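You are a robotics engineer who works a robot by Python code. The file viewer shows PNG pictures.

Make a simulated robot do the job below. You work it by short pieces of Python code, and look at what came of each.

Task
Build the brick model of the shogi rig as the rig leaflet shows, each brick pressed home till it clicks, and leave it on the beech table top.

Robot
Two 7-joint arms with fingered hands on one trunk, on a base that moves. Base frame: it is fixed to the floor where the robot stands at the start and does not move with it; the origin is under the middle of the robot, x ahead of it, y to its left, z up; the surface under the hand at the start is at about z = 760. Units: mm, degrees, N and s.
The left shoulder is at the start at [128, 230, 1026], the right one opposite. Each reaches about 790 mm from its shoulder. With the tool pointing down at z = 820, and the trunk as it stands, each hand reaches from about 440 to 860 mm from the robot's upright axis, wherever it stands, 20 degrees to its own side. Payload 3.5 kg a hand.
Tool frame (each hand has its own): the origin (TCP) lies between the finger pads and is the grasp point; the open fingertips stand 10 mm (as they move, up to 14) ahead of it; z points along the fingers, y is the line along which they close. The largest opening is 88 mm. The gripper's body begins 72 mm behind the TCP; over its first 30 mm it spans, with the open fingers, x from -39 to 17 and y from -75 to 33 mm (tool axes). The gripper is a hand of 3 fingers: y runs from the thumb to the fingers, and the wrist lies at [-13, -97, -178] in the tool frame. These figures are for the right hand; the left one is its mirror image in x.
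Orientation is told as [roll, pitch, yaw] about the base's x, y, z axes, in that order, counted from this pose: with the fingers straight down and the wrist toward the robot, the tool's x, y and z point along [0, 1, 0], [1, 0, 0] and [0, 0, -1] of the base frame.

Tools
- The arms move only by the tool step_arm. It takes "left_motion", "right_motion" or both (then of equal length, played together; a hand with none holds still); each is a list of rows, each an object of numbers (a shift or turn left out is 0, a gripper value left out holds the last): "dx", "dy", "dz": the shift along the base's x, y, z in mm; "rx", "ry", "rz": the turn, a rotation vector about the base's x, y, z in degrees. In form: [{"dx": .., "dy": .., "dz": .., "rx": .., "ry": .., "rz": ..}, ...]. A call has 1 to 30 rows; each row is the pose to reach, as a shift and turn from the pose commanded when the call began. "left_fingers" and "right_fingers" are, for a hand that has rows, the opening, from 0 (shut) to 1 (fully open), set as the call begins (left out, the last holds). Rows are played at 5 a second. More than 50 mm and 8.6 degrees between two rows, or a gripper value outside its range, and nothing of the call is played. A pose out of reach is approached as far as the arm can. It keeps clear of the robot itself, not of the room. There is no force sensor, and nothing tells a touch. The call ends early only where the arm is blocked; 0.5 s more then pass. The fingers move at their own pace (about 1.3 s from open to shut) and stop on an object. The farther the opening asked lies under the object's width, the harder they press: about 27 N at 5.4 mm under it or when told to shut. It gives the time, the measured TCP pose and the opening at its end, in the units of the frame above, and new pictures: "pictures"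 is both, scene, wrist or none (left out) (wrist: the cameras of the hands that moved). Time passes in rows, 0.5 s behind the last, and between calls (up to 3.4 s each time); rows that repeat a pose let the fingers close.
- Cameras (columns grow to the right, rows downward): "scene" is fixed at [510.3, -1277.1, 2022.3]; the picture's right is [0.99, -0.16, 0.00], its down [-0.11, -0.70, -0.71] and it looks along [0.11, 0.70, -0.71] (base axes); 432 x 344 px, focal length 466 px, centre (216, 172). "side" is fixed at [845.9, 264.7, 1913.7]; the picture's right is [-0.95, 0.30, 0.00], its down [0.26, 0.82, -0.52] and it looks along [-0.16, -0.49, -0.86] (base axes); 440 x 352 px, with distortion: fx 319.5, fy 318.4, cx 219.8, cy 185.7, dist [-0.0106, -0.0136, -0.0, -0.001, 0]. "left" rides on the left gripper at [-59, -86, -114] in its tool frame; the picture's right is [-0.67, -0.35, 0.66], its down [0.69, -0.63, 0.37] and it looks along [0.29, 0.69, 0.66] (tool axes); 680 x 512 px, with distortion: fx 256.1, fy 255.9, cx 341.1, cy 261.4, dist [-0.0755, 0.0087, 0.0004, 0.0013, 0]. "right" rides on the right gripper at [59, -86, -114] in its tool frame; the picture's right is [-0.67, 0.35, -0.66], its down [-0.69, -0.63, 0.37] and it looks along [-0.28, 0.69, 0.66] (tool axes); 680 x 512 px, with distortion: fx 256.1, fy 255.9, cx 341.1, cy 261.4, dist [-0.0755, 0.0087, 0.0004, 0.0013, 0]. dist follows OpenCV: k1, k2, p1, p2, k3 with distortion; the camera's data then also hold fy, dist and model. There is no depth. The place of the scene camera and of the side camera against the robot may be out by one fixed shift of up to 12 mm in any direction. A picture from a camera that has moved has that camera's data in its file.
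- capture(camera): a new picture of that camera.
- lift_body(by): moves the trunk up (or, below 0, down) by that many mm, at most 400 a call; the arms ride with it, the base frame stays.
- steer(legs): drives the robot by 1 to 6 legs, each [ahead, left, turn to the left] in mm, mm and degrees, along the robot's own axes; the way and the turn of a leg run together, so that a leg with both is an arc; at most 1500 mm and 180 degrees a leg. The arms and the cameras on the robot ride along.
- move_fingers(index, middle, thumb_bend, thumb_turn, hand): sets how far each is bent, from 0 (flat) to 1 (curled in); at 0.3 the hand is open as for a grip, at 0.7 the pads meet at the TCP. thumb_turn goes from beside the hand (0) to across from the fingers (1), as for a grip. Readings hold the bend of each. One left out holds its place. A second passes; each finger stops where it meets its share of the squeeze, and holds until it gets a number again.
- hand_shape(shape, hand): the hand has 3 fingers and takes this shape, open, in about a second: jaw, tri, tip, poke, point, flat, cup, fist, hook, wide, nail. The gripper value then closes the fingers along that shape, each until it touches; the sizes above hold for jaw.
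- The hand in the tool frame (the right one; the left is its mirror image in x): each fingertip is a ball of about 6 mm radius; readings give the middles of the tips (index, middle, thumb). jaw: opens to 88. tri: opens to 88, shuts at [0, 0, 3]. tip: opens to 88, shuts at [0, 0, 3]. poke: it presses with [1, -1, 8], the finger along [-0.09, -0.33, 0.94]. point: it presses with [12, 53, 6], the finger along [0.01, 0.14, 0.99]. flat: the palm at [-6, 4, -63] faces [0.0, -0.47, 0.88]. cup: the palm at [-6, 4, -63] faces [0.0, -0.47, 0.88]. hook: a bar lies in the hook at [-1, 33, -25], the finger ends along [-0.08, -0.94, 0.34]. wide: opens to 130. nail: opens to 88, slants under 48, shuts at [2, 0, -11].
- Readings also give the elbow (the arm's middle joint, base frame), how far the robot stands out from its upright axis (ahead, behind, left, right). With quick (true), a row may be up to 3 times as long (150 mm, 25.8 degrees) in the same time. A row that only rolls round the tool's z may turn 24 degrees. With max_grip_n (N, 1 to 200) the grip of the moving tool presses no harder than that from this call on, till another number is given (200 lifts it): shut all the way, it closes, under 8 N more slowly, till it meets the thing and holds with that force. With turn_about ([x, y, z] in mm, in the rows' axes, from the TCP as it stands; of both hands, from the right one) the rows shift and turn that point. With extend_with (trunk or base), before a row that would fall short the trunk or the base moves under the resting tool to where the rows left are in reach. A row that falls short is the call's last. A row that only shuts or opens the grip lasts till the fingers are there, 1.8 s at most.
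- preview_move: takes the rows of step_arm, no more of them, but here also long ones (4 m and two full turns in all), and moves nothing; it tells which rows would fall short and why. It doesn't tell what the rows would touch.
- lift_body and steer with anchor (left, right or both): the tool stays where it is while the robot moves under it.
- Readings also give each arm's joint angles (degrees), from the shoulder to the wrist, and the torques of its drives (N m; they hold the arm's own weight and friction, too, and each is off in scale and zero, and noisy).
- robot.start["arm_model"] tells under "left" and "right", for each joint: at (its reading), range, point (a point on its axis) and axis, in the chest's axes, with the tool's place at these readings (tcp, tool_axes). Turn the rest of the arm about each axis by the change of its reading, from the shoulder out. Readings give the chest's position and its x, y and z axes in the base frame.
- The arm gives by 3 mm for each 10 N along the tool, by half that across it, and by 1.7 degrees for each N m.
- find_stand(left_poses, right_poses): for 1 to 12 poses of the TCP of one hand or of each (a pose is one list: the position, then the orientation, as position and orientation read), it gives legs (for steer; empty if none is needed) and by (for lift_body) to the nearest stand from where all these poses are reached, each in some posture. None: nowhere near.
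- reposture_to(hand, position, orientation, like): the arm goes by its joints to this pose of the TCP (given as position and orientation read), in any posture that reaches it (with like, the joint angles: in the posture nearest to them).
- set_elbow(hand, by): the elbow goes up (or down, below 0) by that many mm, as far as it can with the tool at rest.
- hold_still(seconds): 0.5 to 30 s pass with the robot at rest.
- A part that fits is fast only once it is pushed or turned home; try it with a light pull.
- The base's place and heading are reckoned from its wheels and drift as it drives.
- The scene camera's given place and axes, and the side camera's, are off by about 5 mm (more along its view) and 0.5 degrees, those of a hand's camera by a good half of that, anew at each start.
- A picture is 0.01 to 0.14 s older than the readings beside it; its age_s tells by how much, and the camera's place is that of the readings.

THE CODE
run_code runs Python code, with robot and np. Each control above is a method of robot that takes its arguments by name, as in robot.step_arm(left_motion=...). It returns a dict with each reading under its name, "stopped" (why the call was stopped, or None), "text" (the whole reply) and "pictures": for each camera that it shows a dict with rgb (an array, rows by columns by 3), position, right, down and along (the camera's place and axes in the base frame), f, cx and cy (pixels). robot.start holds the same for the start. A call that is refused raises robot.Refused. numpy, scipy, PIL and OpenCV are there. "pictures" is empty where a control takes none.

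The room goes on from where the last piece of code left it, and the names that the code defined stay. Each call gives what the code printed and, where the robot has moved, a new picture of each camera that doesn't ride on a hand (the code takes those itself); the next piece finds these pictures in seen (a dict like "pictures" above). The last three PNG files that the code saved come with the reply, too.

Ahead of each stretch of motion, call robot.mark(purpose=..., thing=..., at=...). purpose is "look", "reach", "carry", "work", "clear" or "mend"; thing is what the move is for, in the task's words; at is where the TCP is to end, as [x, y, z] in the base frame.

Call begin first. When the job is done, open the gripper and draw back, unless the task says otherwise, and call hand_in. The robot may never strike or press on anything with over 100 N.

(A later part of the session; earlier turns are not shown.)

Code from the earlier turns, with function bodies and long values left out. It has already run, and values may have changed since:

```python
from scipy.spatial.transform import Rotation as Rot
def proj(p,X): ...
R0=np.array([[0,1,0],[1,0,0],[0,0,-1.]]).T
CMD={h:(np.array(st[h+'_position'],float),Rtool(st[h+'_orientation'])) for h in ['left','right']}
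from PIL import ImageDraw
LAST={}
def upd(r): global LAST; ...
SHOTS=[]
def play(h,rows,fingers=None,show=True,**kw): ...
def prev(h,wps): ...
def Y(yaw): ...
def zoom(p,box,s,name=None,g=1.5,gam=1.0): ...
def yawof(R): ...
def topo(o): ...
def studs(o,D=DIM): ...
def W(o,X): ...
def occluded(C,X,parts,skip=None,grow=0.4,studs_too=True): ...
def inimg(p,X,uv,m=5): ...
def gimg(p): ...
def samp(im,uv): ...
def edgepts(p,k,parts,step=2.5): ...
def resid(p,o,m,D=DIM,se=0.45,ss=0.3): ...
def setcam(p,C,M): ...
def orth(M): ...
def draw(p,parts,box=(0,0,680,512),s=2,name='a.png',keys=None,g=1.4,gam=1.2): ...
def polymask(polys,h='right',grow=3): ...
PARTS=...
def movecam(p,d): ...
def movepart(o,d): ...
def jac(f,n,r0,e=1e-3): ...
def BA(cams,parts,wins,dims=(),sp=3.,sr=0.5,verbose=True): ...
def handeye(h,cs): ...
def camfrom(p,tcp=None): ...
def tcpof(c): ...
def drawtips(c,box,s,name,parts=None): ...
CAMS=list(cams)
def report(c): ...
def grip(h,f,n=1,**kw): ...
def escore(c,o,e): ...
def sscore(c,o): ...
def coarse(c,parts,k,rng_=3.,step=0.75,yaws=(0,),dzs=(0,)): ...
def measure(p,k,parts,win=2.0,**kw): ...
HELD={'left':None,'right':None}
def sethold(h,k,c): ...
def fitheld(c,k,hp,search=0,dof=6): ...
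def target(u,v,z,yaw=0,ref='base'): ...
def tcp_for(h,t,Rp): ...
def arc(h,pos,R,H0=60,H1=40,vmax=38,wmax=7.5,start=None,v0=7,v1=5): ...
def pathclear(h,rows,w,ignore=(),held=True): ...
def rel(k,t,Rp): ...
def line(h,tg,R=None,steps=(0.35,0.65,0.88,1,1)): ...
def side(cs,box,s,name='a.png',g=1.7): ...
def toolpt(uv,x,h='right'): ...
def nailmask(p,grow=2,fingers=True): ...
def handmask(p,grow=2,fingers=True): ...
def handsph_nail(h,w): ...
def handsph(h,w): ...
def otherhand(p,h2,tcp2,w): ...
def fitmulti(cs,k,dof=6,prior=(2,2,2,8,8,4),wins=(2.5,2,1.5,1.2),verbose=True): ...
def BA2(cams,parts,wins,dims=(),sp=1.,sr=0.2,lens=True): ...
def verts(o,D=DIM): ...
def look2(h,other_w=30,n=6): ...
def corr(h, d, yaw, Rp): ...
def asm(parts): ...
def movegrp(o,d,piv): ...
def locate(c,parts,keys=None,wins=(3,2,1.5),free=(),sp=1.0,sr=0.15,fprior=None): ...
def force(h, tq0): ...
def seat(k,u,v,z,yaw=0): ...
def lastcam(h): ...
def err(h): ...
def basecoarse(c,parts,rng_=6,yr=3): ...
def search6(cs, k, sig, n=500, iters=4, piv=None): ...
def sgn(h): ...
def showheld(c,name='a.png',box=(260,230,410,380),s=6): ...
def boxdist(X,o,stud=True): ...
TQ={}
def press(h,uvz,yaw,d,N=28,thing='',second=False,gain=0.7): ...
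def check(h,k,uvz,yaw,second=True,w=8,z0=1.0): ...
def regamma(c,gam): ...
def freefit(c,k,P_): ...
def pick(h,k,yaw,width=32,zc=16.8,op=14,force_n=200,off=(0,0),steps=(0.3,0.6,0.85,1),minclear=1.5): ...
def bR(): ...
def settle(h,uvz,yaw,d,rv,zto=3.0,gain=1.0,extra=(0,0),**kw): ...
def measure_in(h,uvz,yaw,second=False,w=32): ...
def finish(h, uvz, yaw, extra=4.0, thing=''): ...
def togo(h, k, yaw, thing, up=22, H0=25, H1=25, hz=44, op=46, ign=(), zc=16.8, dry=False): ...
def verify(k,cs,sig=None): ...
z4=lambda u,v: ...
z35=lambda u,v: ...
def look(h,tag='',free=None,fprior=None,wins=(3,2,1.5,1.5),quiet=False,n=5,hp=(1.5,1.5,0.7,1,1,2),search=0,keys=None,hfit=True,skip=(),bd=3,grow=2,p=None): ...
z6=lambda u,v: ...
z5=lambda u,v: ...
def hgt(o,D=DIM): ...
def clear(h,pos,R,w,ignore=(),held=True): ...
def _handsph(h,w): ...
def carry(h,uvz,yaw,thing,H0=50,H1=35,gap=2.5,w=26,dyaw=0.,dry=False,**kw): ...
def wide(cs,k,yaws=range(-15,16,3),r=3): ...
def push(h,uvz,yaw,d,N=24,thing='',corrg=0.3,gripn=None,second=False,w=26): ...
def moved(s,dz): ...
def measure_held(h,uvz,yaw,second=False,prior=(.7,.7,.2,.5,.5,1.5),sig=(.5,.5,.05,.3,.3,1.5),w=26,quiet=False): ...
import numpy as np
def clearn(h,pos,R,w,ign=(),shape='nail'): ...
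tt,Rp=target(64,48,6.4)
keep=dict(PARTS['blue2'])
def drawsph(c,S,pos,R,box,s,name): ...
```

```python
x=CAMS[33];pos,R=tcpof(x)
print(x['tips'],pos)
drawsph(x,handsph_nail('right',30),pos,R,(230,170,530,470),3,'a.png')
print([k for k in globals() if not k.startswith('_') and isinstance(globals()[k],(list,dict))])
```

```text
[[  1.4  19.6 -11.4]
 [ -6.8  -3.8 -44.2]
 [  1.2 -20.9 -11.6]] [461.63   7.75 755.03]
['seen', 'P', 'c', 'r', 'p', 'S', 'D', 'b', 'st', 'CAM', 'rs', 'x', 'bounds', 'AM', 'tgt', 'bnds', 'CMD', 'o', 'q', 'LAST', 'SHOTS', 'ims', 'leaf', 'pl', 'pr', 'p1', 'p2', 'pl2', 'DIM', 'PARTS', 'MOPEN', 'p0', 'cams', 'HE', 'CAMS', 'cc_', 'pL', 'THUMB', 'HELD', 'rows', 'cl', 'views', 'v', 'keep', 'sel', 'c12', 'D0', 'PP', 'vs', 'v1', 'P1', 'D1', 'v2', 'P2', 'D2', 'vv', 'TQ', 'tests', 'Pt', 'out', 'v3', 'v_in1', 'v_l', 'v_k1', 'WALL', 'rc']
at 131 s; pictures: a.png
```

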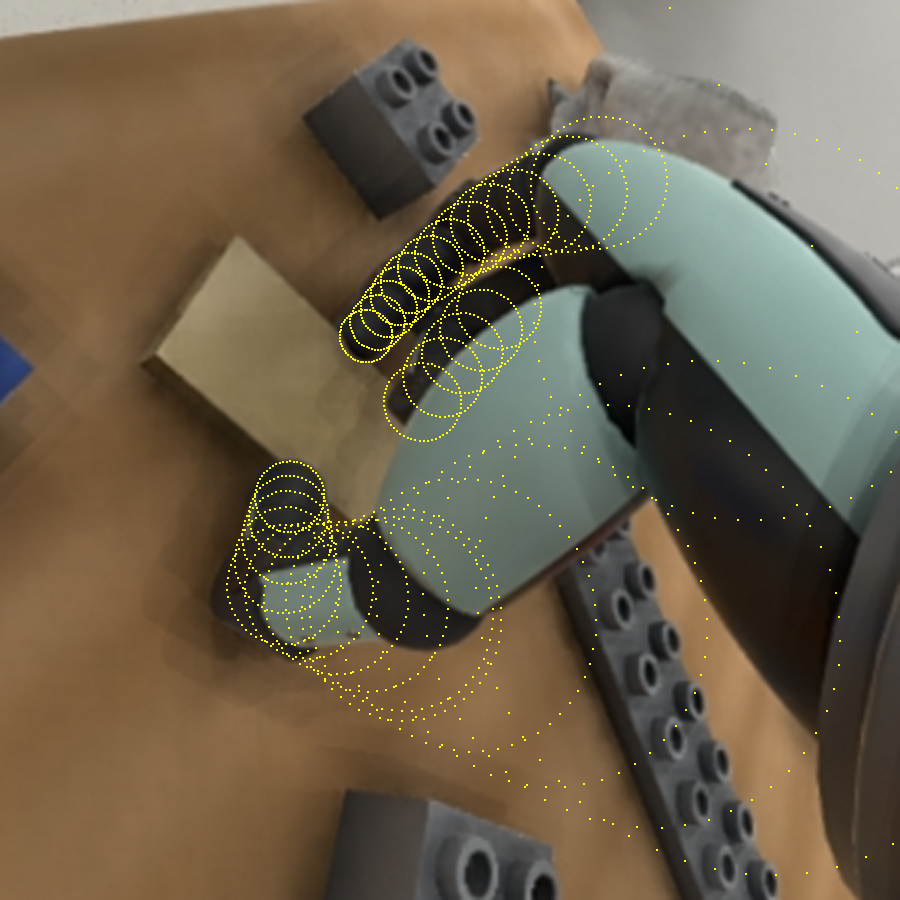

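```python
def gridov(x,box,s,name,x0=1.0):
    pos,R=tcpof(x);im=zoom(x,box,s,None,2.2);d=ImageDraw.Draw(im)
    for yy in range(-60,-10,5):
        for zz in range(-50,0,5):
            uv=(proj(x,(pos+R@[x0,yy,zz])[None])[0]-box[:2]+0.5)*s-0.5
            d.ellipse([uv[0]-2,uv[1]-2,uv[0]+2,uv[1]+2],fill=(255,0,0) if yy%10==0 and zz%10==0 else (255,255,0))
            if yy%10==0 and zz%10==0: d.text((uv[0]+3,uv[1]),f'{yy},{zz}',fill=(0,255,255))
    im.save(name)
gridov(CAMS[33],(280,300,410,430),7,'a.png')
gridov(CAMS[32],(280,300,410,430),7,'b.png')
gridov(CAMS[39],(280,300,410,430),7,'c.png')
print([(i,s_.get('hand'),s_.get('tag')) for i,s_ in enumerate(SHOTS)])
```

```text
[(0, 'right', 'leaf1'), (1, 'left', 'start'), (2, 'right', 'leaf'), (3, 'right', 'in1'), (4, 'right', 'in2'), (5, 'left', 'see right hand'), (6, 'right', 'over tanA'), (7, 'right', 'at tanA'), (8, 'right', 'again'), (9, 'right', 'closed tanA'), (10, 'left', 'see grip'), (11, 'right', 'low tanA'), (12, 'left', 'see grip'), (13, 'right', 'closed tanA'), (14, 'left', 'see grip'), (15, 'right', 'hover tanA'), (16, 'left', 'tanA left behind'), (17, 'right', 'over tanA 2'), (18, 'right', 'at tanA 2'), (19, 'right', 'closed tanA 2'), (20, 'left', 'see grip'), (21, 'right', 'lift tanA 2'), (22, 'right', 'after slip'), (23, 'right', 'nail over tanA'), (24, 'left', 'see grip'), (25, 'right', 'nailzoom'), (26, 'right', 'nail at tanA'), (27, 'left', 'see grip'), (28, 'right', 'nail at tanA b'), (29, 'right', 'nail closed'), (30, 'right', 'lift tanA 3'), (31, 'right', 'hover tanA'), (32, 'left', 'see grip'), (33, 'right', 'hover tanA b'), (34, 'left', 'second'), (35, 'right', 'tanA on studs'), (36, 'left', 'second'), (37, 'right', 'tanA on studs'), (38, 'left', 'second'), (39, 'right', 'tanA on studs'), (40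, 'left', 'second'), (41, 'right', 'tanA released'), (42, 'left', 'second'), (43, 'right', 'tanA pressed'), (44, 'left', 'second'), (45, 'right', 'tanA pressed'), (46, 'left', 'second'), (47, 'right', 'tanA pressed'), (48, 'left', 'second'), (49, 'right', 'over tanB'), (50, 'right', 'tanB closed'), (51, 'right', 'hover tanB'), (52, 'left', 'second'), (53, 'right', 'tanB on studs'), (54, 'left', 'second'), (55, 'right', 'tanB released'), (56, 'left', 'second'), (57, 'right', 'tanB pressed'), (58, 'left', 'second'), (59, 'right', 'tanB pressed'), (60, 'right', 'over k1'), (61, 'right', 'k1 closed'), (62, 'right', 'k1 hover'), (63, 'left', 'second'), (64, 'right', 'k1 hover'), (65, 'right', 'k1 pressed'), (66, 'right', 'k1 pressed'), (67, 'right', 'k1 hover'), (68, 'right', 'k1 pressed'), (69, 'right', 'k1 released'), (70, 'left', 'second'), (71, 'right', 'k1 top press'), (72, 'left', 'second'), (73, 'right', 'k1 askew'), (74, 'left', 'second'), (75, 'right', 'k1 askew'), (76, 'left', 'second'), (77, 'right', 'over k1 again'), (78, 'right', 'k1 closed'), (79, 'right', 'k1 hover'), (80, 'right', 'k1 hover'), (81, 'right', 'k1 pressed'), (82, 'right', 'over k2'), (83, 'left', 'second'), (84, 'right', 'k2 closed'), (85, 'right', 'k2 hover'), (86, 'right', 'k2 hover'), (87, 'left', 'second'), (88, 'right', 'k2 hover'), (89, 'left', 'second'), (90, 'right', 'k2 pressed'), (91, 'right', 'base moved'), (92, 'left', 'second'), (93, 'right', 'over k3'), (94, 'right', 'k3 closed'), (95, 'right', 'k3 hover'), (96, 'right', 'k3 hover'), (97, 'right', 'k3 hover'), (98, 'left', 'second'), (99, 'right', 'k3 hover'), (100, 'right', 'k3 pressed')]
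at 131 s; pictures: a.png, b.png, c.png
```

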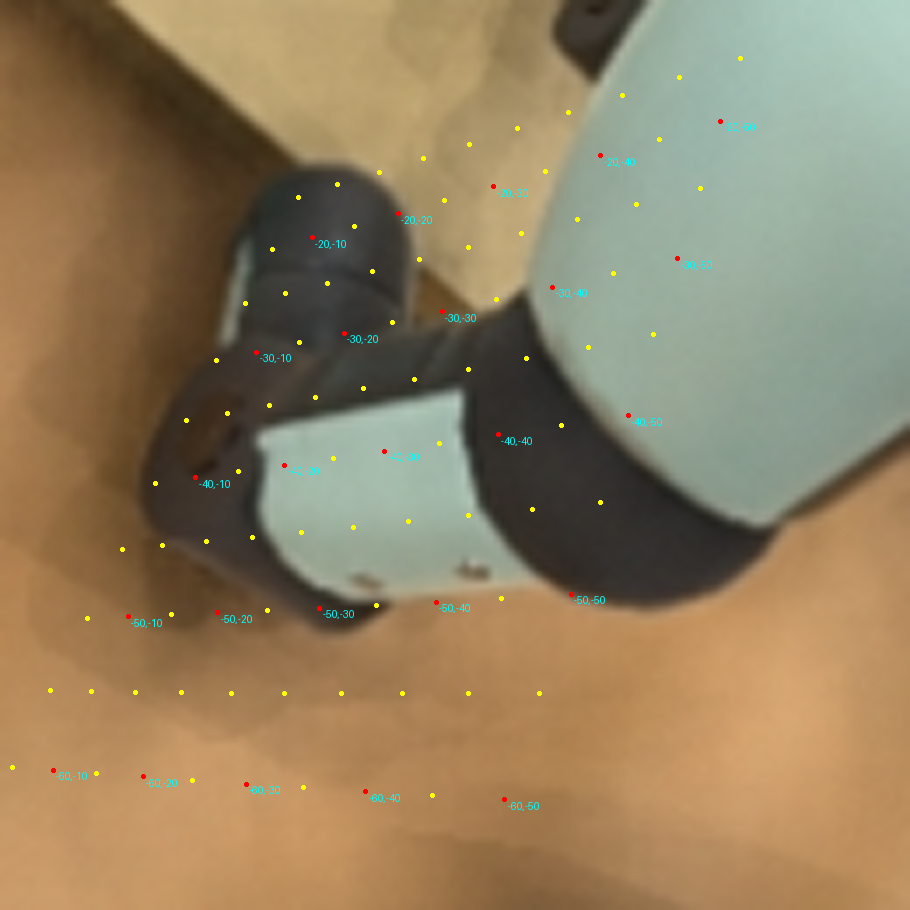

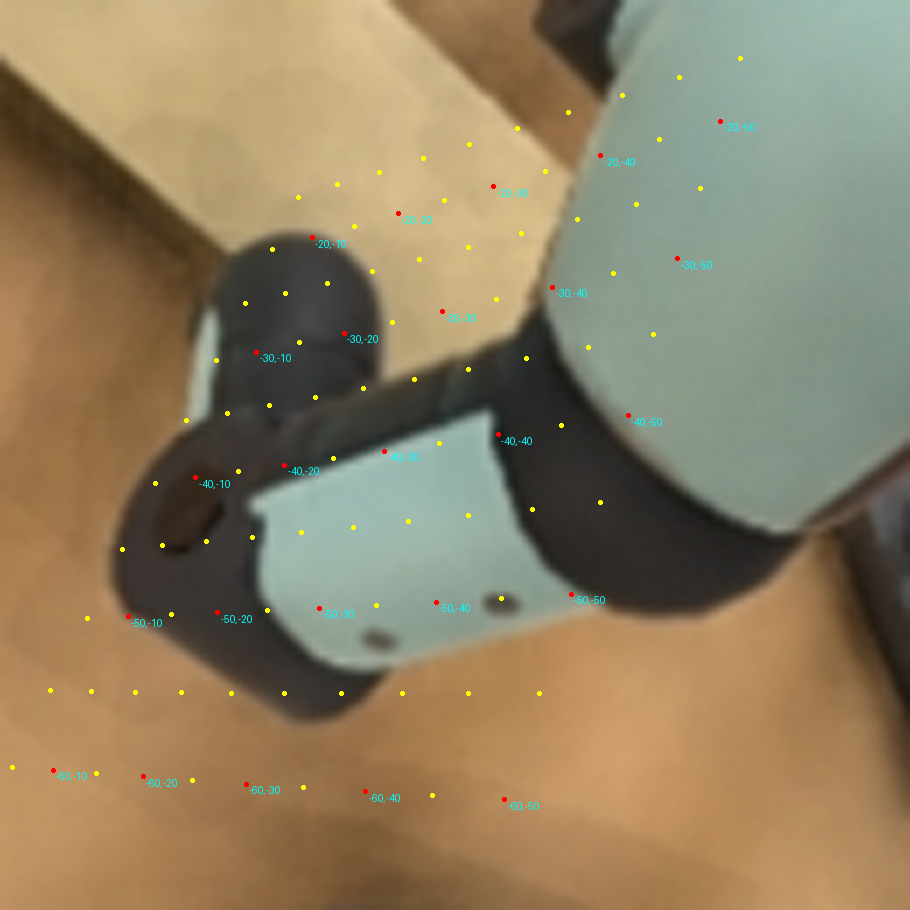

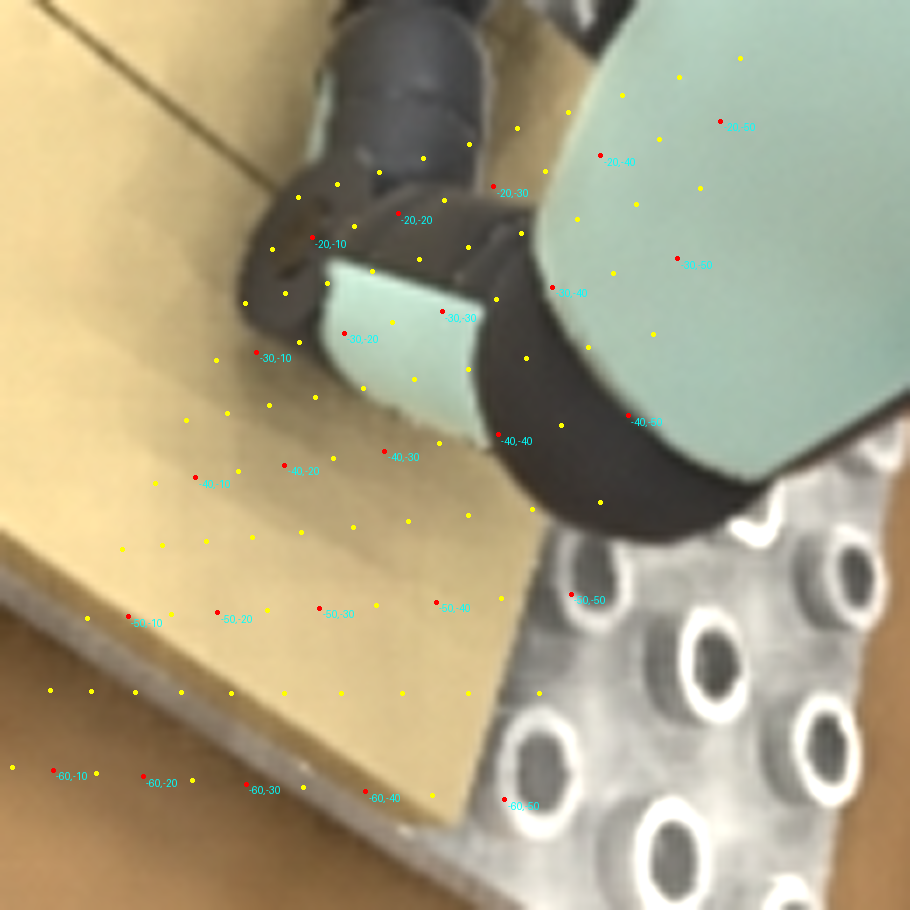

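```python
def handsph_nail(h,w):
    sg=1 if h=='right' else -1;y=w/2+5.5;S=[]
    def cap(a,b,ra,rb,n=5):
        for t in np.linspace(0,1,n): S.append(np.r_[np.array(a)*(1-t)+np.array(b)*t,ra*(1-t)+rb*t])
    a=(0,y,-11);b=(0,y+13,-19);c_=(0,y+22,-38);d=(4*sg,28,-68);cap(a,b,5.5,6.5);cap(b,c_,6.5,8);cap(c_,d,8,11)
    cap((-7*sg,2,-28),(-9*sg,25,-38),7,8)
    a=(0,-y-1,-11);b=(0,-y-22.5,-21);c_=(0,-38-0.25*w,-48);d=(-3*sg,-45,-85);cap(a,b,6,7.5);cap(b,c_,7.5,10);cap(c_,d,12,22)
    for xx in (-4,4): S.append([xx,b[1],b[2],7.5])
    S.append([59*sg,-86,-114,25]);S.append([-6*sg,-5,-85,25])
    return np.array(S)
rows=togo('right','green',yawof(PARTS['green']['R']),'green plate',up=24,H0=22,H1=10,hz=46,op=41,ign=('k3',),zc=-6,dry=True)
print(len(rows))
print(clear('right',CMD['right'][0],CMD['right'][1],41,('k3',),False))
for p_,R in rows: print(p_)
```

```text
clear [(17.2, 'wall'), (22.3, 'wall'), (27.6, 'wall'), (33.7, 'g2'), (24.5, 'g2'), (25.9, 'g2'), (47.0, 'g2'), (56.0, 'wall'), (58.9, 'green'), (39.2, 'green'), (30.6, 'green'), (29.0, 'green'), (27.0, 'green')] at grip (63.0, 'wall')
every row is in reach
16
(0.8, 'base')
[ 745.97 -105.13  782.68]
[ 745.97 -105.13  784.68]
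[ 745.97 -105.13  793.48]
[ 745.97 -105.13  806.68]
[ 745.44 -115.46  812.67]
[ 744.28 -138.06  816.1 ]
[ 742.6  -171.03  818.23]
[ 740.72 -207.77  819.11]
[ 738.84 -244.52  819.11]
[ 736.96 -281.27  818.47]
[ 735.08 -318.    817.28]
[ 733.26 -353.57  815.55]
[ 731.79 -382.38  813.58]
[ 730.7  -403.66  811.51]
[ 730.   -417.38  809.4 ]
[ 729.7 -423.1  807. ]
at 131 s; pictures: scene, side
```

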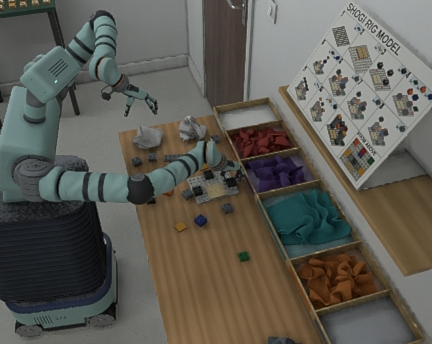

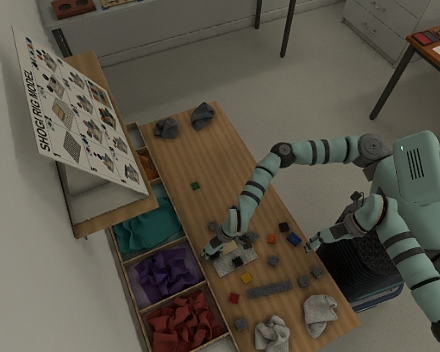

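```python
c=togo('right','green',yawof(PARTS['green']['R']),'green plate',up=24,H0=22,H1=10,hz=46,op=41,ign=('k3',),zc=-6)
draw(c,PARTS,(150,120,450,420),3,'a.png')
```

```text
clear [(17.2, 'wall'), (22.3, 'wall'), (27.6, 'wall'), (33.7, 'g2'), (24.5, 'g2'), (25.9, 'g2'), (47.0, 'g2'), (56.0, 'wall'), (58.9, 'green'), (39.2, 'green'), (30.6, 'green'), (29.0, 'green'), (27.0, 'green')] at grip (63.0, 'wall')
every row is in reach
right t 136.1 at [ 729.3 -424.9  805.5] [0.0, 0.0, 7.9] err [-0.4 -1.8 -1.5] [-0.    0.    0.19] w 40.7
vision tcp [ 730.03 -424.59  805.35] [0.06 0.02 7.88] -read [ 0.73  0.31 -0.15] [ 0.06  0.03 -0.02] -cmd [ 0.32 -1.5  -1.65] sd [0.48 0.52 0.5  0.11 0.13 0.12]
 base [ 678.22 -102.83  761.  ] [ 0.    0.   11.12] moved [0. 0. 0.] None
green [ 730.06 -424.07  761.  ] 8.252286537985821 (75, 0.22)
at 136 s; pictures: scene, side, a.png
```

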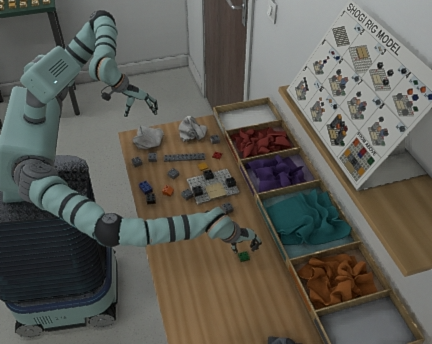

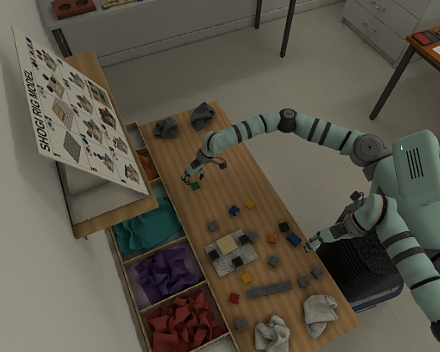

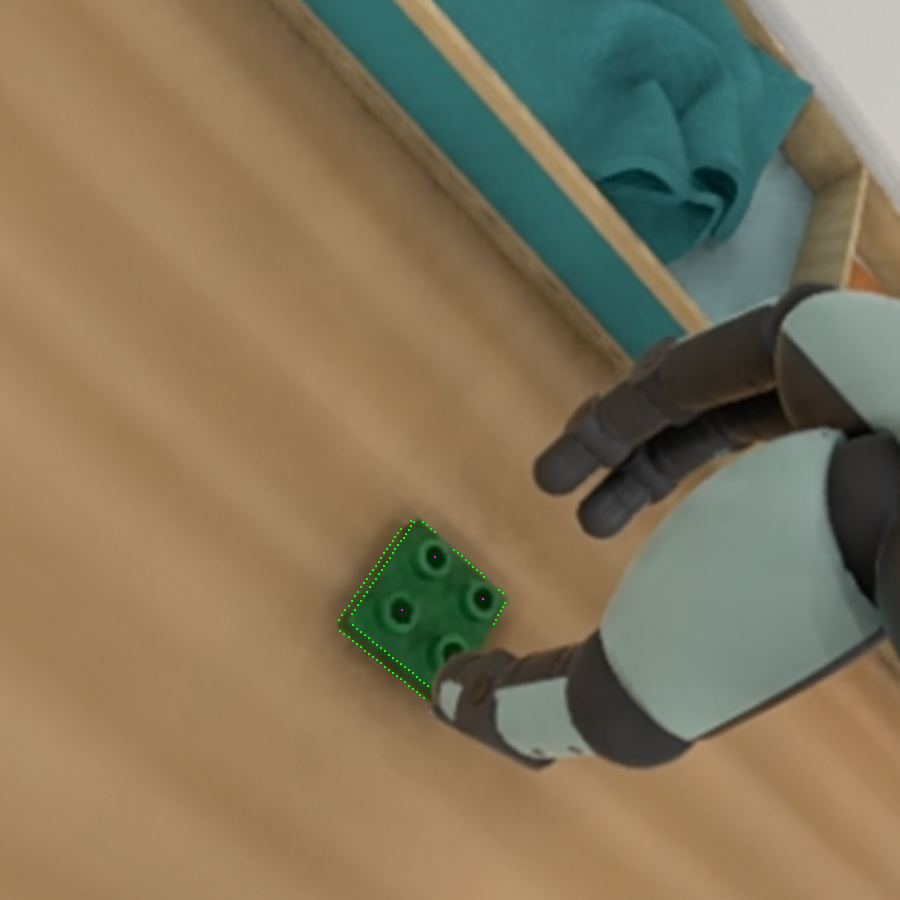

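```python
def pickthin(h,k,yaw,thing,width=32,xoff=1.3,zc=753.6,shape=True,op=10):
    o=PARTS[k];Rg=Y(yaw);g=o['t']-Rg@[xoff*sgn(h),-0.5,0];g[2]=zc
    c0=lastcam(h);e=tcpof(c0)[0]-CMD[h][0]
    robot.mark(purpose='reach',thing=thing,at=[float(g[0]),float(g[1]),755.3])
    if shape: upd(robot.hand_shape(shape='nail',hand=h))
    cl_=clear(h,g+[0,0,2],Rg,width+op,(k,),False);print('clear',cl_)
    if cl_[0]<0.5: raise RuntimeError('close')
    TQ[h]=np.array(LAST[h+'_joint torques'])
    tg=g-np.r_[e[:2]*0.5,0]
    play(h,line(h,tg,Rg,steps=(0.15,0.38,0.62,0.82,0.94,1)),fingers=(width+op)/88,max_grip_n=200)
    print('F',force(h,TQ[h]),LAST[h+'_fingertips'])
    c=look(h,'nail at '+k,skip=(k,),grow=4);print('part in tool',tcpof(c)[1].T@(o['t']-tcpof(c)[0]))
    return c
c=pickthin('right','green',8.2,'green plate',zc=754.0)
drawtips(c,(260,230,410,380),6,'a.png')
```

```text
clear (52.4, 'wall')
right t 138.8 at [ 729.4 -425.2  756.4] [0.3, 0.0, 8.2] err [-1.18 -0.66  2.4 ] [0.3  0.04 0.  ] w 42.7
F [ 1.3  -0.17  2.71] [[-0.9, 27.2, -11.3], [-8.2, -3.0, -39.0], [0.6, -27.0, -12.5]]
vision tcp [ 730.04 -425.19  755.84] [ 0.27 -0.01  8.23] -read [ 0.64  0.01 -0.56] [-0.03 -0.02  0.03] -cmd [-0.54 -0.65  1.84] sd [0.47 0.69 0.63 0.14 0.14 0.13]
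 base [ 678.22 -102.83  761.  ] [ 0.    0.   11.12] moved [0. 0. 0.] None
part in tool [ 1.13  0.19 -5.15]
at 139 s; pictures: scene, side, a.png
```

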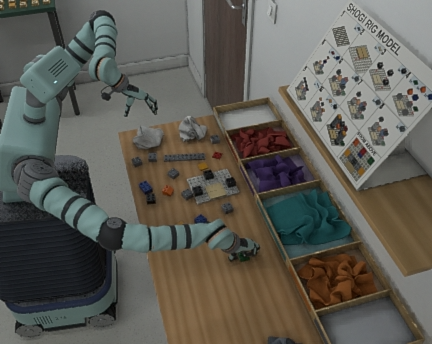

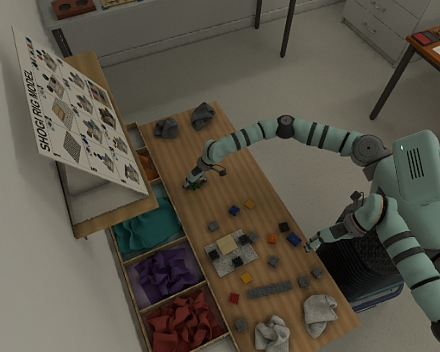

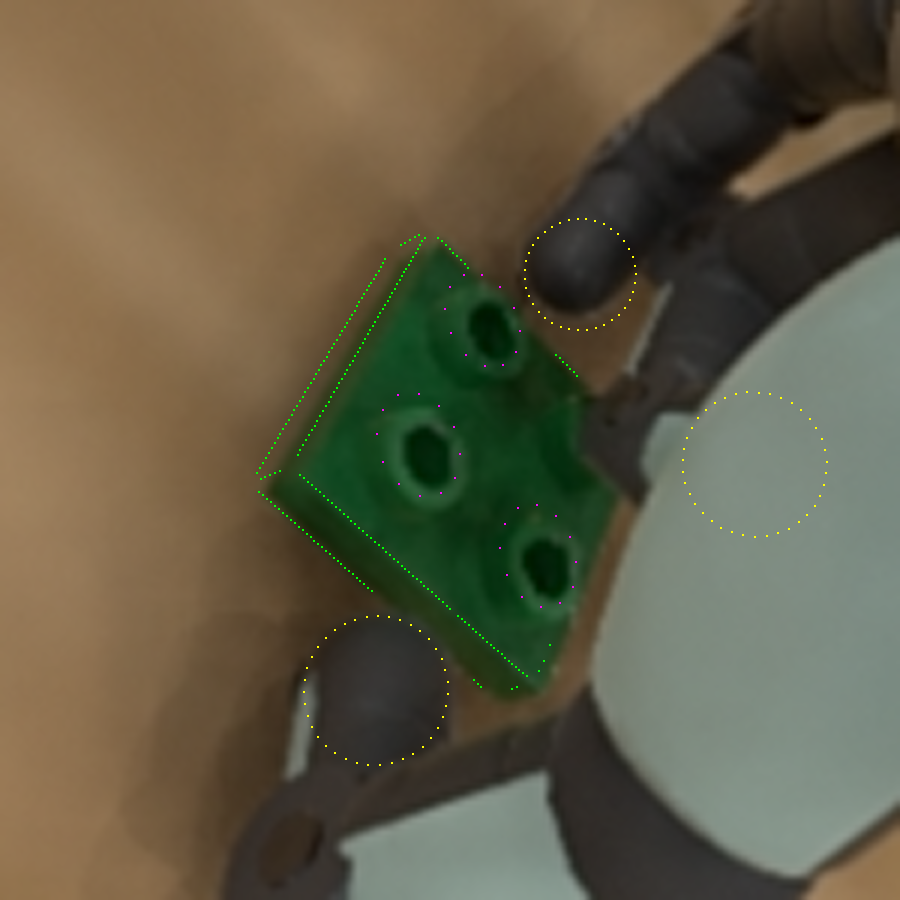

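```python
def shutthin(h,k,dz=0.7,n=5,N=5):
    p_,R=CMD[h]
    play(h,[(p_-[0,0,dz],R)]*n,fingers=0,max_grip_n=N)
    print('F',force(h,TQ[h]),LAST[h+'_fingertips'])
    c=look(h,k+' closed',skip=(k,),grow=4)
    PARTS[k]['on']='hand';fitheld(c,k,(3,3,2,4,4,4),3,6);sethold(h,k,c)
    return c
c=shutthin('right','green')
showheld(c)
```

```text
right t 140.3 at [ 729.4 -424.7  756. ] [0.3, 0.0, 8.2] err [-1.18 -0.16  2.7 ] [0.3  0.04 0.  ] w 28.1
F [1.58 1.12 4.79] [[0.4, 19.5, -11.1], [-8.5, -3.6, -43.5], [1.0, -21.0, -12.2]]
vision tcp [ 730.08 -424.65  755.46] [ 0.27 -0.01  8.23] -read [ 0.68  0.05 -0.54] [-0.03 -0.01  0.03] -cmd [-0.5  -0.12  2.16] sd [0.46 0.69 0.62 0.14 0.14 0.13]
 base [ 678.22 -102.83  761.  ] [ 0.    0.   11.12] moved [0. 0. 0.] None
 held fit {'green': (62, 0.2)} {'green': array([1.13, 0.36, 1.3 , 1.35, 1.06, 0.75])}
in hand green [-0.9  -0.2  -5.37] rot [-0.45 -0.56  1.08]
at 140 s; pictures: scene, side, a.png
```

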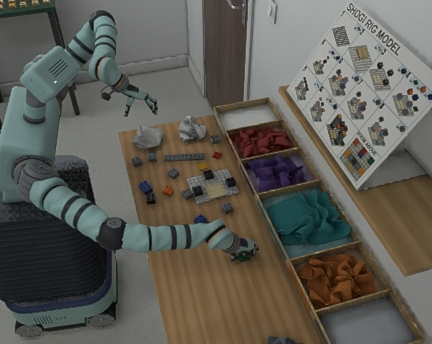

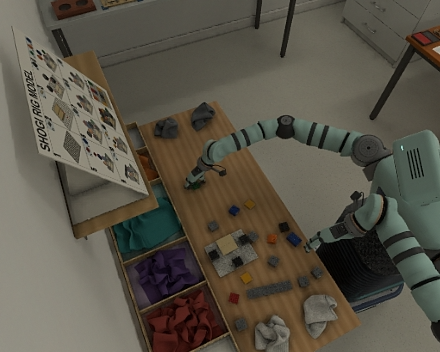

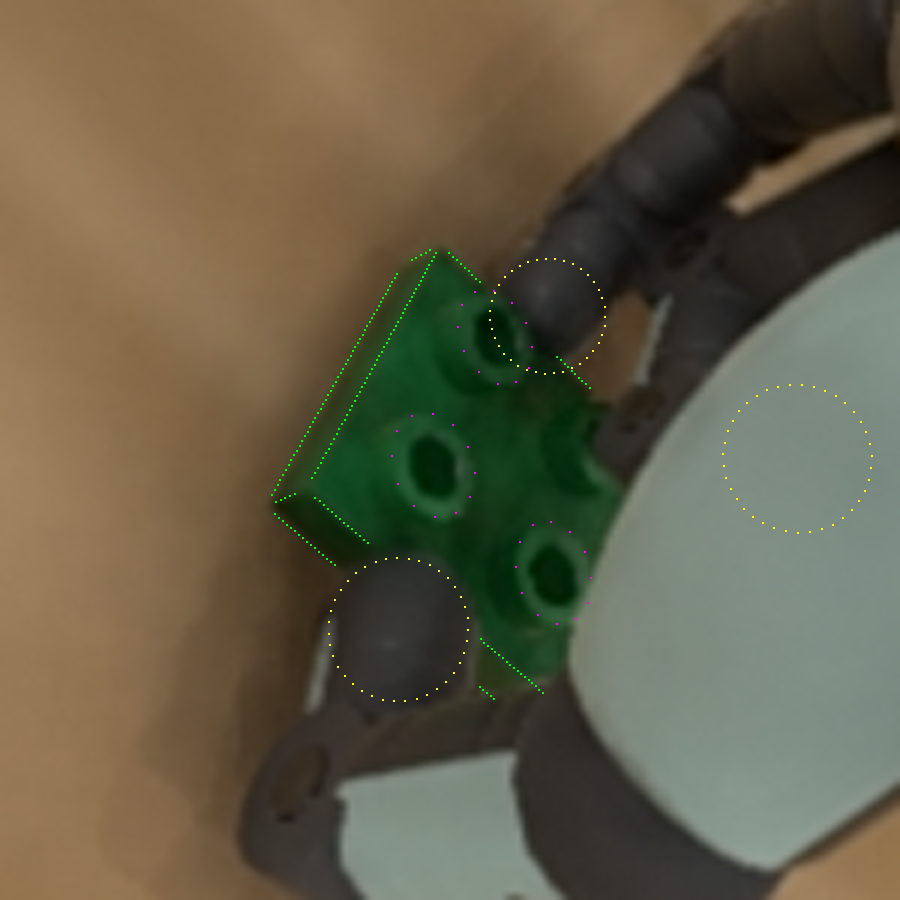

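```python
def carrythin(h,uvz,yaw,thing,toolyaw,pitch=5.,hov=17.,H0=45,H1=25,dry=False,w=28,ztool=-4.5,**kw):
    k=HELD[h][0];tt,Rp=target(*uvz,yaw);Rg=Y(toolyaw);R=Rot.from_rotvec(Rg[:,0]*np.radians(pitch)).as_matrix()@Rg
    off=HELD[h][1].copy();off[2]=ztool;pos=tt+[0,0,4.4+hov]-R@off
    p_,Ra=CMD[h];st0=(p_+[0,0,14],Ra)
    rows=[(p_+[0,0,5],Ra),st0]+arc(h,pos+[0,0,2],R,H0,H1,start=st0,v0=10,wmax=8.2,v1=6)+[(pos,R)]
    cl_=pathclear(h,rows[1:],w);t=prev(h,rows[:30]);print('clear',cl_,t,len(rows))
    if dry: return rows
    if min(x[0] for x in cl_)<1.5 or 'every row' not in t: raise RuntimeError('too close')
    robot.mark(purpose='carry',thing=thing,at=[float(x) for x in pos-[0,0,4.4+hov]])
    play(h,rows);print(LAST[h+'_fingertips'])
    return measure_thin(h,uvz,yaw,**kw)
def measure_thin(h,uvz,yaw,second=True,sig=(1,1,1.5,8,6,3),prior=(2,2,2,8,8,4),w=28,n=500):
    k=HELD[h][0];c=look(h,k+' hover',hfit=False);cs=[c]
    if second: cs.append(look2(h,w))
    search6(cs,k,sig,n=n,iters=4);fitmulti(cs,k,prior=prior);sethold(h,k,c)
    tt,Rp=target(*uvz,yaw);o=PARTS[k];d,_=rel(k,tt,bR());rv=bR().T@Rot.from_matrix(o['R']@Rp.T).as_rotvec(degrees=True)
    top=bR().T@(o['t']+o['R']@[0,0,6.4]-tt)-[0,0,6.4]
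    print('REL bottom',d,'top',top,'rot(base axes)',rv);c['second']=cs[-1]
    return c,d,rv
U=(64,48,6.4)
print(Y(11.1)[:,0])
rows=carrythin('right',U,0,'green plate',yawof(bR())-1.0,pitch=6,H0=50,H1=30,dry=True)
for p_,R in rows: print(p_)
print(rows[-1][1])
```

```text
[-0.19  0.98  0.  ]
clear [(59.7, 'wall'), (60.3, 'wall'), (60.4, 'wall'), (59.6, 'wall'), (57.8, 'wall'), (50.9, 'g2'), (28.6, 'g2'), (27.8, 'g2'), (28.6, 'g2'), (21.0, 'k3'), (16.7, 'k3'), (13.8, 'k3'), (17.2, 'k3'), (18.0, 'wall'), (14.6, 'wall'), (12.8, 'k2')] every row is in reach 17
[ 730.58 -424.54  758.3 ]
[ 730.58 -424.54  767.3 ]
[ 730.59 -419.83  776.47]
[ 730.62 -401.35  786.43]
[ 730.69 -370.77  794.46]
[ 730.76 -334.07  800.13]
[ 730.83 -297.1   803.72]
[ 730.9  -260.02  805.92]
[ 730.98 -222.89  807.01]
[ 731.05 -185.74  807.1 ]
[ 731.12 -148.61  806.14]
[ 731.2  -112.27  803.93]
[731.25 -82.47 800.68]
[731.3  -60.54 796.56]
[731.32 -46.78 791.55]
[731.33 -42.55 786.3 ]
[731.33 -42.55 784.3 ]
[[-0.18  0.98 -0.1 ]
 [ 0.98  0.17 -0.02]
 [ 0.   -0.1  -0.99]]
at 140 s; pictures: scene, side
```

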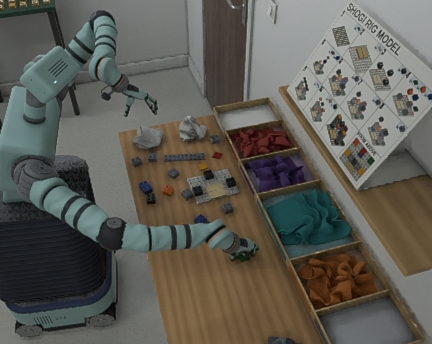

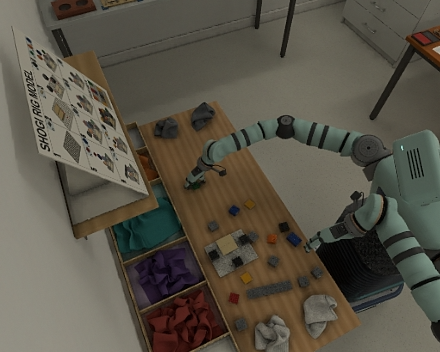

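```python
c,d,rv=carrythin('right',U,0,'green plate',yawof(bR())-1.0,pitch=6,H0=50,H1=30)
showheld(c)
draw(c,PARTS,(180,180,480,480),3,'b.png')
```

```text
clear [(59.7, 'wall'), (60.3, 'wall'), (60.4, 'wall'), (59.6, 'wall'), (57.8, 'wall'), (50.9, 'g2'), (28.6, 'g2'), (27.8, 'g2'), (28.6, 'g2'), (21.0, 'k3'), (16.7, 'k3'), (13.8, 'k3'), (17.2, 'k3'), (18.0, 'wall'), (14.6, 'wall'), (12.8, 'k2')] every row is in reach 17
right t 144.7 at [729.8 -43.3 784. ] [0.0, 5.9, 10.0] err [-1.53 -0.75 -0.3 ] [ 0.02 -0.1  -0.12] w 24.7
[[2.1, 18.1, -10.3], [-8.2, -3.2, -47.4], [2.2, -21.3, -11.7]]
vision tcp [729.62 -42.26 784.13] [-0.11  5.93 10.12] -read [-0.18  1.04  0.13] [-0.11  0.02  0.13] -cmd [-1.72  0.29 -0.17] sd [0.19 0.08 0.1  0.02 0.07 0.02]
 base [ 678.22 -102.9   761.  ] [ 0.    0.   11.12] moved [ 0.   -0.06  0.  ] (243, 0.43)
 multi green [(70, 0.14), (5, 0.05)] sd [0.63 0.37 0.78 1.54 1.25 1.02]
in hand green [-2.16 -1.17 -1.42] rot [-19.48  -0.76  -1.15]
REL bottom [-2.93 -0.55 18.28] top [-2.31  1.58 17.88] rot(base axes) [-19.6    5.49  -1.25]
at 145 s; pictures: scene, side, a.png, b.png
```

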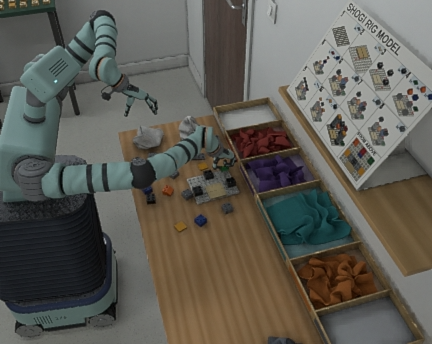

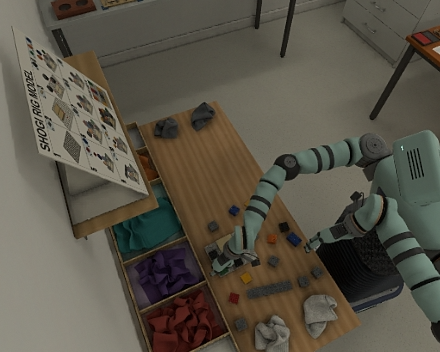

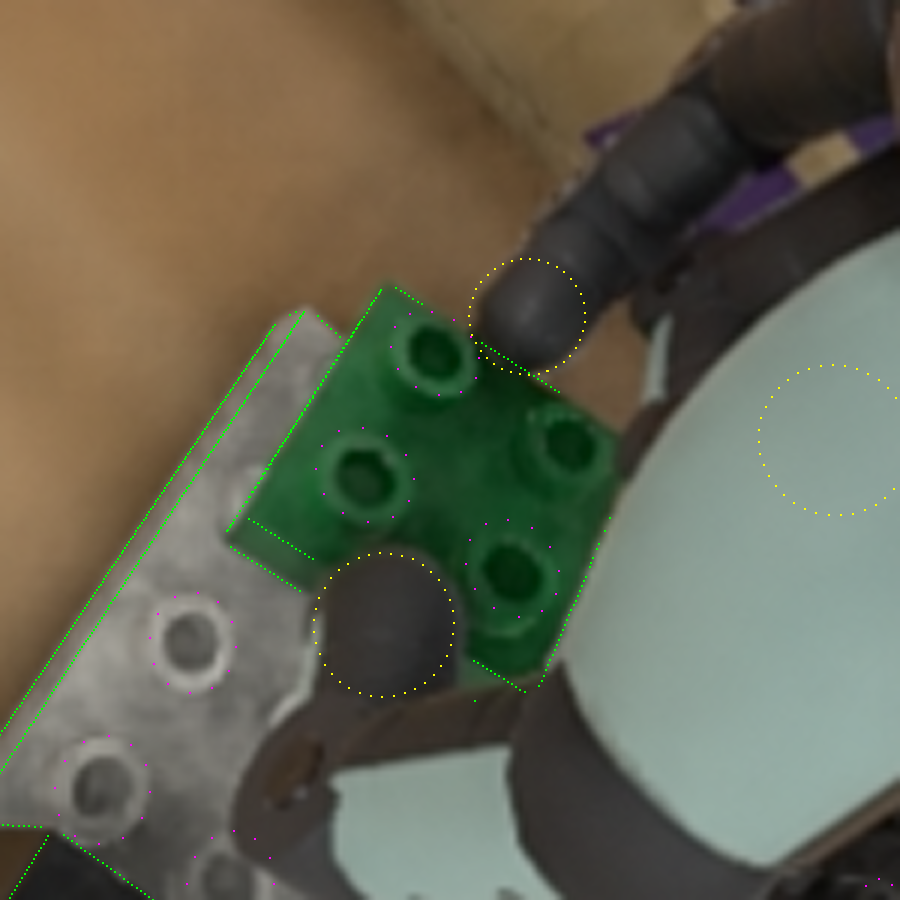

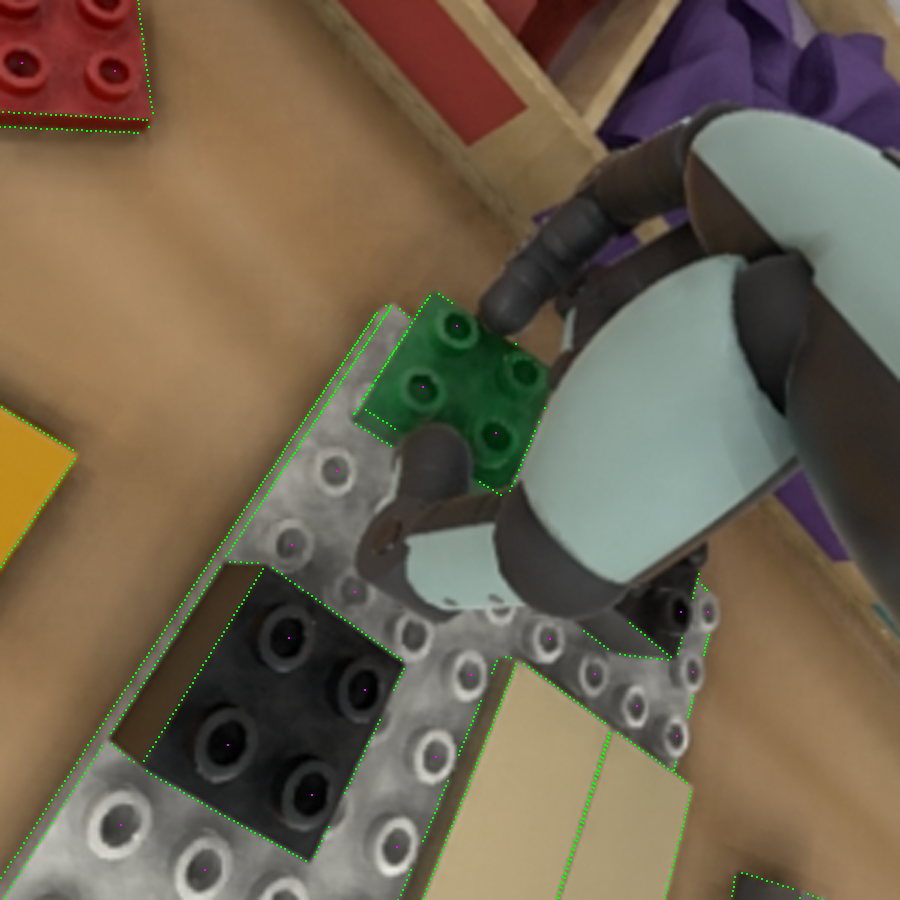

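```python
print(SHOTS[-3].keys());print(CAMS[-1].keys());print(LAST.keys())
prevc=None
for x in CAMS:
    if x.get('hand')!='right' or 'cmd' not in x: continue
    e=tcpof(x)[0]-x['cmd'][0]
    if prevc is not None and np.linalg.norm(x['cmd'][0]-prevc)<1e-6: continue
    print(x['tag'].ljust(16),'cmd',np.round(x['cmd'][0],1),'yaw',round(yawof(x['cmd'][1]@R0.T),0) if 0 else np.round(x['cmd'][1][:2,1],2),'step',None if prevc is None else np.round(x['cmd'][0]-prevc,1),'err',np.round(e,1))
    prevc=x['cmd'][0]
```

```text
dict_keys(['position', 'right', 'down', 'along', 'f', 'cx', 'cy', 'fy', 'dist', 'model', 'age_s', 'rgb', 'f32', 'hand', 'tag', 'tcp', 'q', 'tips', 'g', 'lum'])
dict_keys(['position', 'right', 'down', 'along', 'f', 'cx', 'cy', 'fy', 'dist', 'model', 'age_s', 'rgb', 'f32', 'hand', 'tag', 'tcp', 'q', 'tips', 'g', 'lum', 'prior', 'mask', 'hmask', 'cmd', 'sd', 'fit', 'fsd', 'second'])
dict_keys(['stopped', 'text', 't', 'left_position', 'left_orientation', 'left_grip_width', 'left_shape', 'left_bend', 'left_fingertips', 'left_joint angles', 'left_joint torques', 'left_elbow', 'right_position', 'right_orientation', 'right_grip_width', 'right_shape', 'right_bend', 'right_fingertips', 'right_joint angles', 'right_joint torques', 'right_elbow', "right joints allow a turn about the tool's z of", 'trunk travel left (down, up)', 'robot x, y, heading', 'stands out', 'chest position', 'chest axes', 'pictures'])
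(h, q, cp=None, ca=None, allpts=False)
again            cmd [ 486.5 -198.6  772.3] yaw [0.84 0.54] step None err [-2.9  0.2  0.3]
low tanA         cmd [ 486.5 -199.6  767.3] yaw [0.84 0.54] step [ 0. -1. -5.] err [-2.   0.4  2.5]
closed tanA      cmd [ 486.5 -199.6  768.3] yaw [0.84 0.54] step [0. 0. 1.] err [-1.2  0.4  1.8]
hover tanA       cmd [ 695.  -148.7  792.6] yaw [1.   0.06] step [208.5  50.9  24.3] err [0.5 0.8 1.1]
over tanA 2      cmd [ 479.8 -203.2  778. ] yaw [0.84 0.55] step [-215.2  -54.5  -14.6] err [-1.2 -2.   2.8]
at tanA 2        cmd [ 481.4 -202.   769.9] yaw [0.84 0.55] step [ 1.6  1.2 -8.1] err [-2.3 -1.1  2.4]
closed tanA 2    cmd [ 481.4 -202.   769.4] yaw [0.84 0.55] step [ 0.   0.  -0.5] err [-1.8 -1.3  2.3]
lift tanA 2      cmd [ 481.4 -202.   781.4] yaw [0.84 0.55] step [ 0.  0. 12.] err [-1.2 -2.5  0.5]
nail over tanA   cmd [ 478.2 -206.9  785. ] yaw [-0.53  0.85] step [-3.2 -4.8  3.6] err [ 0.6  0.2 -0.1]
nail at tanA     cmd [ 480.2 -205.9  755.3] yaw [-0.53  0.85] step [  1.9   1.  -29.7] err [-0.8 -0.7  0.1]
nail at tanA b   cmd [ 480.2 -205.9  753.3] yaw [-0.53  0.85] step [ 0.  0. -2.] err [-0.1 -1.1  2.9]
nail closed      cmd [ 480.2 -205.9  753.8] yaw [-0.53  0.85] step [0.  0.  0.5] err [ 0.1 -1.1  1.1]
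lift tanA 3      cmd [ 480.2 -205.9  771.8] yaw [-0.53  0.85] step [ 0.  0. 18.] err [ 0.4  0.1 -1.4]
hover tanA       cmd [ 696.2 -147.5  777.2] yaw [-0.03  1.  ] step [216.   58.4   5.4] err [-0.4 -0.3 -0.6]
tanA on studs    cmd [ 697.1 -148.5  767.3] yaw [-0.03  1.  ] step [ 1.  -1.  -9.9] err [-0.4  0.4  1.4]
tanA on studs    cmd [ 697.  -149.9  767.8] yaw [0.01 1.  ] step [-0.1 -1.4  0.5] err [-0.5 -0.5  1.1]
tanA released    cmd [ 695.4 -150.8  777.8] yaw [0.01 1.  ] step [-1.6 -1.  10. ] err [-0.5 -0.3  0.9]
tanA pressed     cmd [ 696.2 -150.6  762. ] yaw [0.01 1.  ] step [  0.8   0.3 -15.8] err [-0.7  1.1  7.5]
tanA pressed     cmd [ 696.2 -150.6  756. ] yaw [0.01 1.  ] step [ 0.  0. -6.] err [-0.6  1.3 11.7]
tanA pressed     cmd [ 696.2 -152.1  751. ] yaw [0.01 1.  ] step [ 0.  -1.5 -5. ] err [-0.9  2.6 15.7]
over tanB        cmd [460.7   5.8 775. ] yaw [-0.49  0.87] step [-235.6  157.8   24. ] err [-1.4 -1.5  0.8]
tanB closed      cmd [462.9   7.4 753.3] yaw [-0.49  0.87] step [  2.2   1.6 -21.7] err [-1.2  0.4  1.7]
hover tanB       cmd [ 696.7 -117.   784.6] yaw [-0.01  1.  ] step [ 233.9 -124.4   31.3] err [ 0.2  0.7 -0.3]
tanB on studs    cmd [ 697.2 -119.1  768.5] yaw [-0.02  1.  ] step [  0.5  -2.  -16.1] err [ 0.2 -0.3  0.5]
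tanB released    cmd [ 696.6 -119.5  777.5] yaw [-0.02  1.  ] step [-0.6 -0.4  9. ] err [-2.7 -0.3  0.3]
tanB pressed     cmd [ 697.  -119.1  751. ] yaw [-0.02  1.  ] step [  0.3   0.4 -26.5] err [-1.2  1.6 15.6]
tanB pressed     cmd [ 697.  -119.1  748. ] yaw [-0.02  1.  ] step [ 0.  0. -3.] err [-1.2  1.9 18.3]
over k1          cmd [571.2 -85.7 823. ] yaw [0.96 0.28] step [-125.8   33.4   75. ] err [-1.4 -1.5 -1.1]
k1 closed        cmd [571.6 -83.8 776.7] yaw [0.96 0.28] step [  0.4   1.9 -46.3] err [-0.9 -1.2 -0.9]
k1 hover         cmd [ 630.4 -121.3  790.4] yaw [1.   0.07] step [ 58.8 -37.5  13.7] err [ 1.3 -0.4  0.5]
k1 hover         cmd [ 628.7 -121.1  784.3] yaw [1.   0.05] step [-1.6  0.1 -6.1] err [ 0.3 -0.8  1.8]
k1 pressed       cmd [ 629.4 -120.8  772.3] yaw [1.   0.05] step [  0.7   0.3 -12.1] err [-0.5 -0.8 11.8]
k1 pressed       cmd [ 630.3 -120.4  766.9] yaw [1.   0.05] step [ 0.9  0.5 -5.3] err [-0.3 -0.5 15.4]
k1 hover         cmd [ 630.3 -120.4  783.4] yaw [1.   0.05] step [ 0.   0.  16.5] err [ 0.4 -0.1  0.9]
k1 pressed       cmd [ 630.5 -120.5  772.9] yaw [1.   0.04] step [  0.2  -0.1 -10.5] err [-0.1  0.4  9.8]
k1 released      cmd [ 630.5 -120.5  810.4] yaw [1.   0.04] step [ 0.   0.  37.5] err [-0.4 -0.6  1.2]
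k1 top press     cmd [ 628.8 -120.6  790.5] yaw [1.   0.06] step [ -1.6  -0.1 -19.9] err [-0.  -0.4  6.6]
k1 askew         cmd [ 628.8 -120.6  826. ] yaw [1.   0.06] step [ 0.   0.  35.5] err [-0.9 -0.3 -0.4]
over k1 again    cmd [ 623.9 -121.7  814.1] yaw [ 0.69 -0.72] step [ -5.   -1.1 -11.9] err [-1.  -0.1  0.9]
k1 closed        cmd [ 625.3 -120.9  788.3] yaw [ 0.69 -0.72] step [  1.4   0.8 -25.8] err [-1.  -0.2  0.3]
k1 hover         cmd [ 630.6 -121.   790.6] yaw [1.   0.07] step [ 5.3 -0.2  2.3] err [-0.2 -0.7 -0.1]
k1 hover         cmd [ 630.8 -120.3  787.3] yaw [1.   0.04] step [ 0.2  0.7 -3.3] err [-0.5 -0.5  0.6]
k1 pressed       cmd [ 631.  -120.2  776.8] yaw [1.   0.01] step [  0.2   0.1 -10.5] err [-0.8  0.4  6.1]
over k2          cmd [ 574.  -206.6  805. ] yaw [1.   0.02] step [-57.  -86.4  28.2] err [ 0.6 -0.9  1.2]
k2 closed        cmd [ 573.7 -205.9  777.5] yaw [1.   0.01] step [ -0.3   0.7 -27.5] err [-0.8 -1.1  0.3]
k2 hover         cmd [693.1 -54.5 791.1] yaw [1.   0.04] step [119.4 151.4  13.6] err [-0.4 -0.1  0.2]
k2 hover         cmd [692.6 -54.3 788.2] yaw [1.   0.05] step [-0.5  0.1 -2.8] err [-0.2  0.5 -0. ]
k2 pressed       cmd [692.4 -54.3 775.2] yaw [1.   0.05] step [ -0.2   0.  -13. ] err [-0.1  0.6  7.3]
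base moved       cmd [673.2 -55.  782.8] yaw [0.98 0.21] step [-19.2  -0.6   7.6] err [-0.8 -0.1  0.9]
over k3          cmd [ 492.  -297.2  805. ] yaw [0.68 0.73] step [-181.2 -242.3   22.2] err [-0.4 -1.6 -0.1]
k3 closed        cmd [ 492.2 -296.2  777.5] yaw [0.68 0.73] step [  0.2   1.1 -27.5] err [-0.2 -1.6  0.9]
k3 hover         cmd [ 747.8 -104.4  791.7] yaw [0.98 0.18] step [255.6 191.7  14.2] err [-0.4  1.3 -0.2]
k3 hover         cmd [ 747.7 -105.9  787.8] yaw [0.98 0.17] step [-0.1 -1.4 -3.9] err [1.2 0.5 0.8]
k3 hover         cmd [ 746.1 -105.1  787.6] yaw [0.99 0.17] step [-1.6  0.8 -0.3] err [0.2 0.8 0.6]
k3 pressed       cmd [ 746.  -105.1  775.2] yaw [0.99 0.17] step [ -0.2  -0.  -12.3] err [0.5 0.9 7.7]
over green       cmd [ 729.7 -423.1  807. ] yaw [0.99 0.13] step [ -16.3 -318.    31.8] err [ 0.3 -1.5 -1.6]
nail at green    cmd [ 730.6 -424.5  754. ] yaw [0.99 0.14] step [  0.9  -1.4 -53. ] err [-0.5 -0.7  1.8]
green closed     cmd [ 730.6 -424.5  753.3] yaw [0.99 0.14] step [ 0.   0.  -0.7] err [-0.5 -0.1  2.2]
green hover      cmd [731.3 -42.5 784.3] yaw [0.98 0.17] step [  0.8 382.   31. ] err [-1.7  0.3 -0.2]
at 145 s; pictures: none, as the robot has not moved
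```

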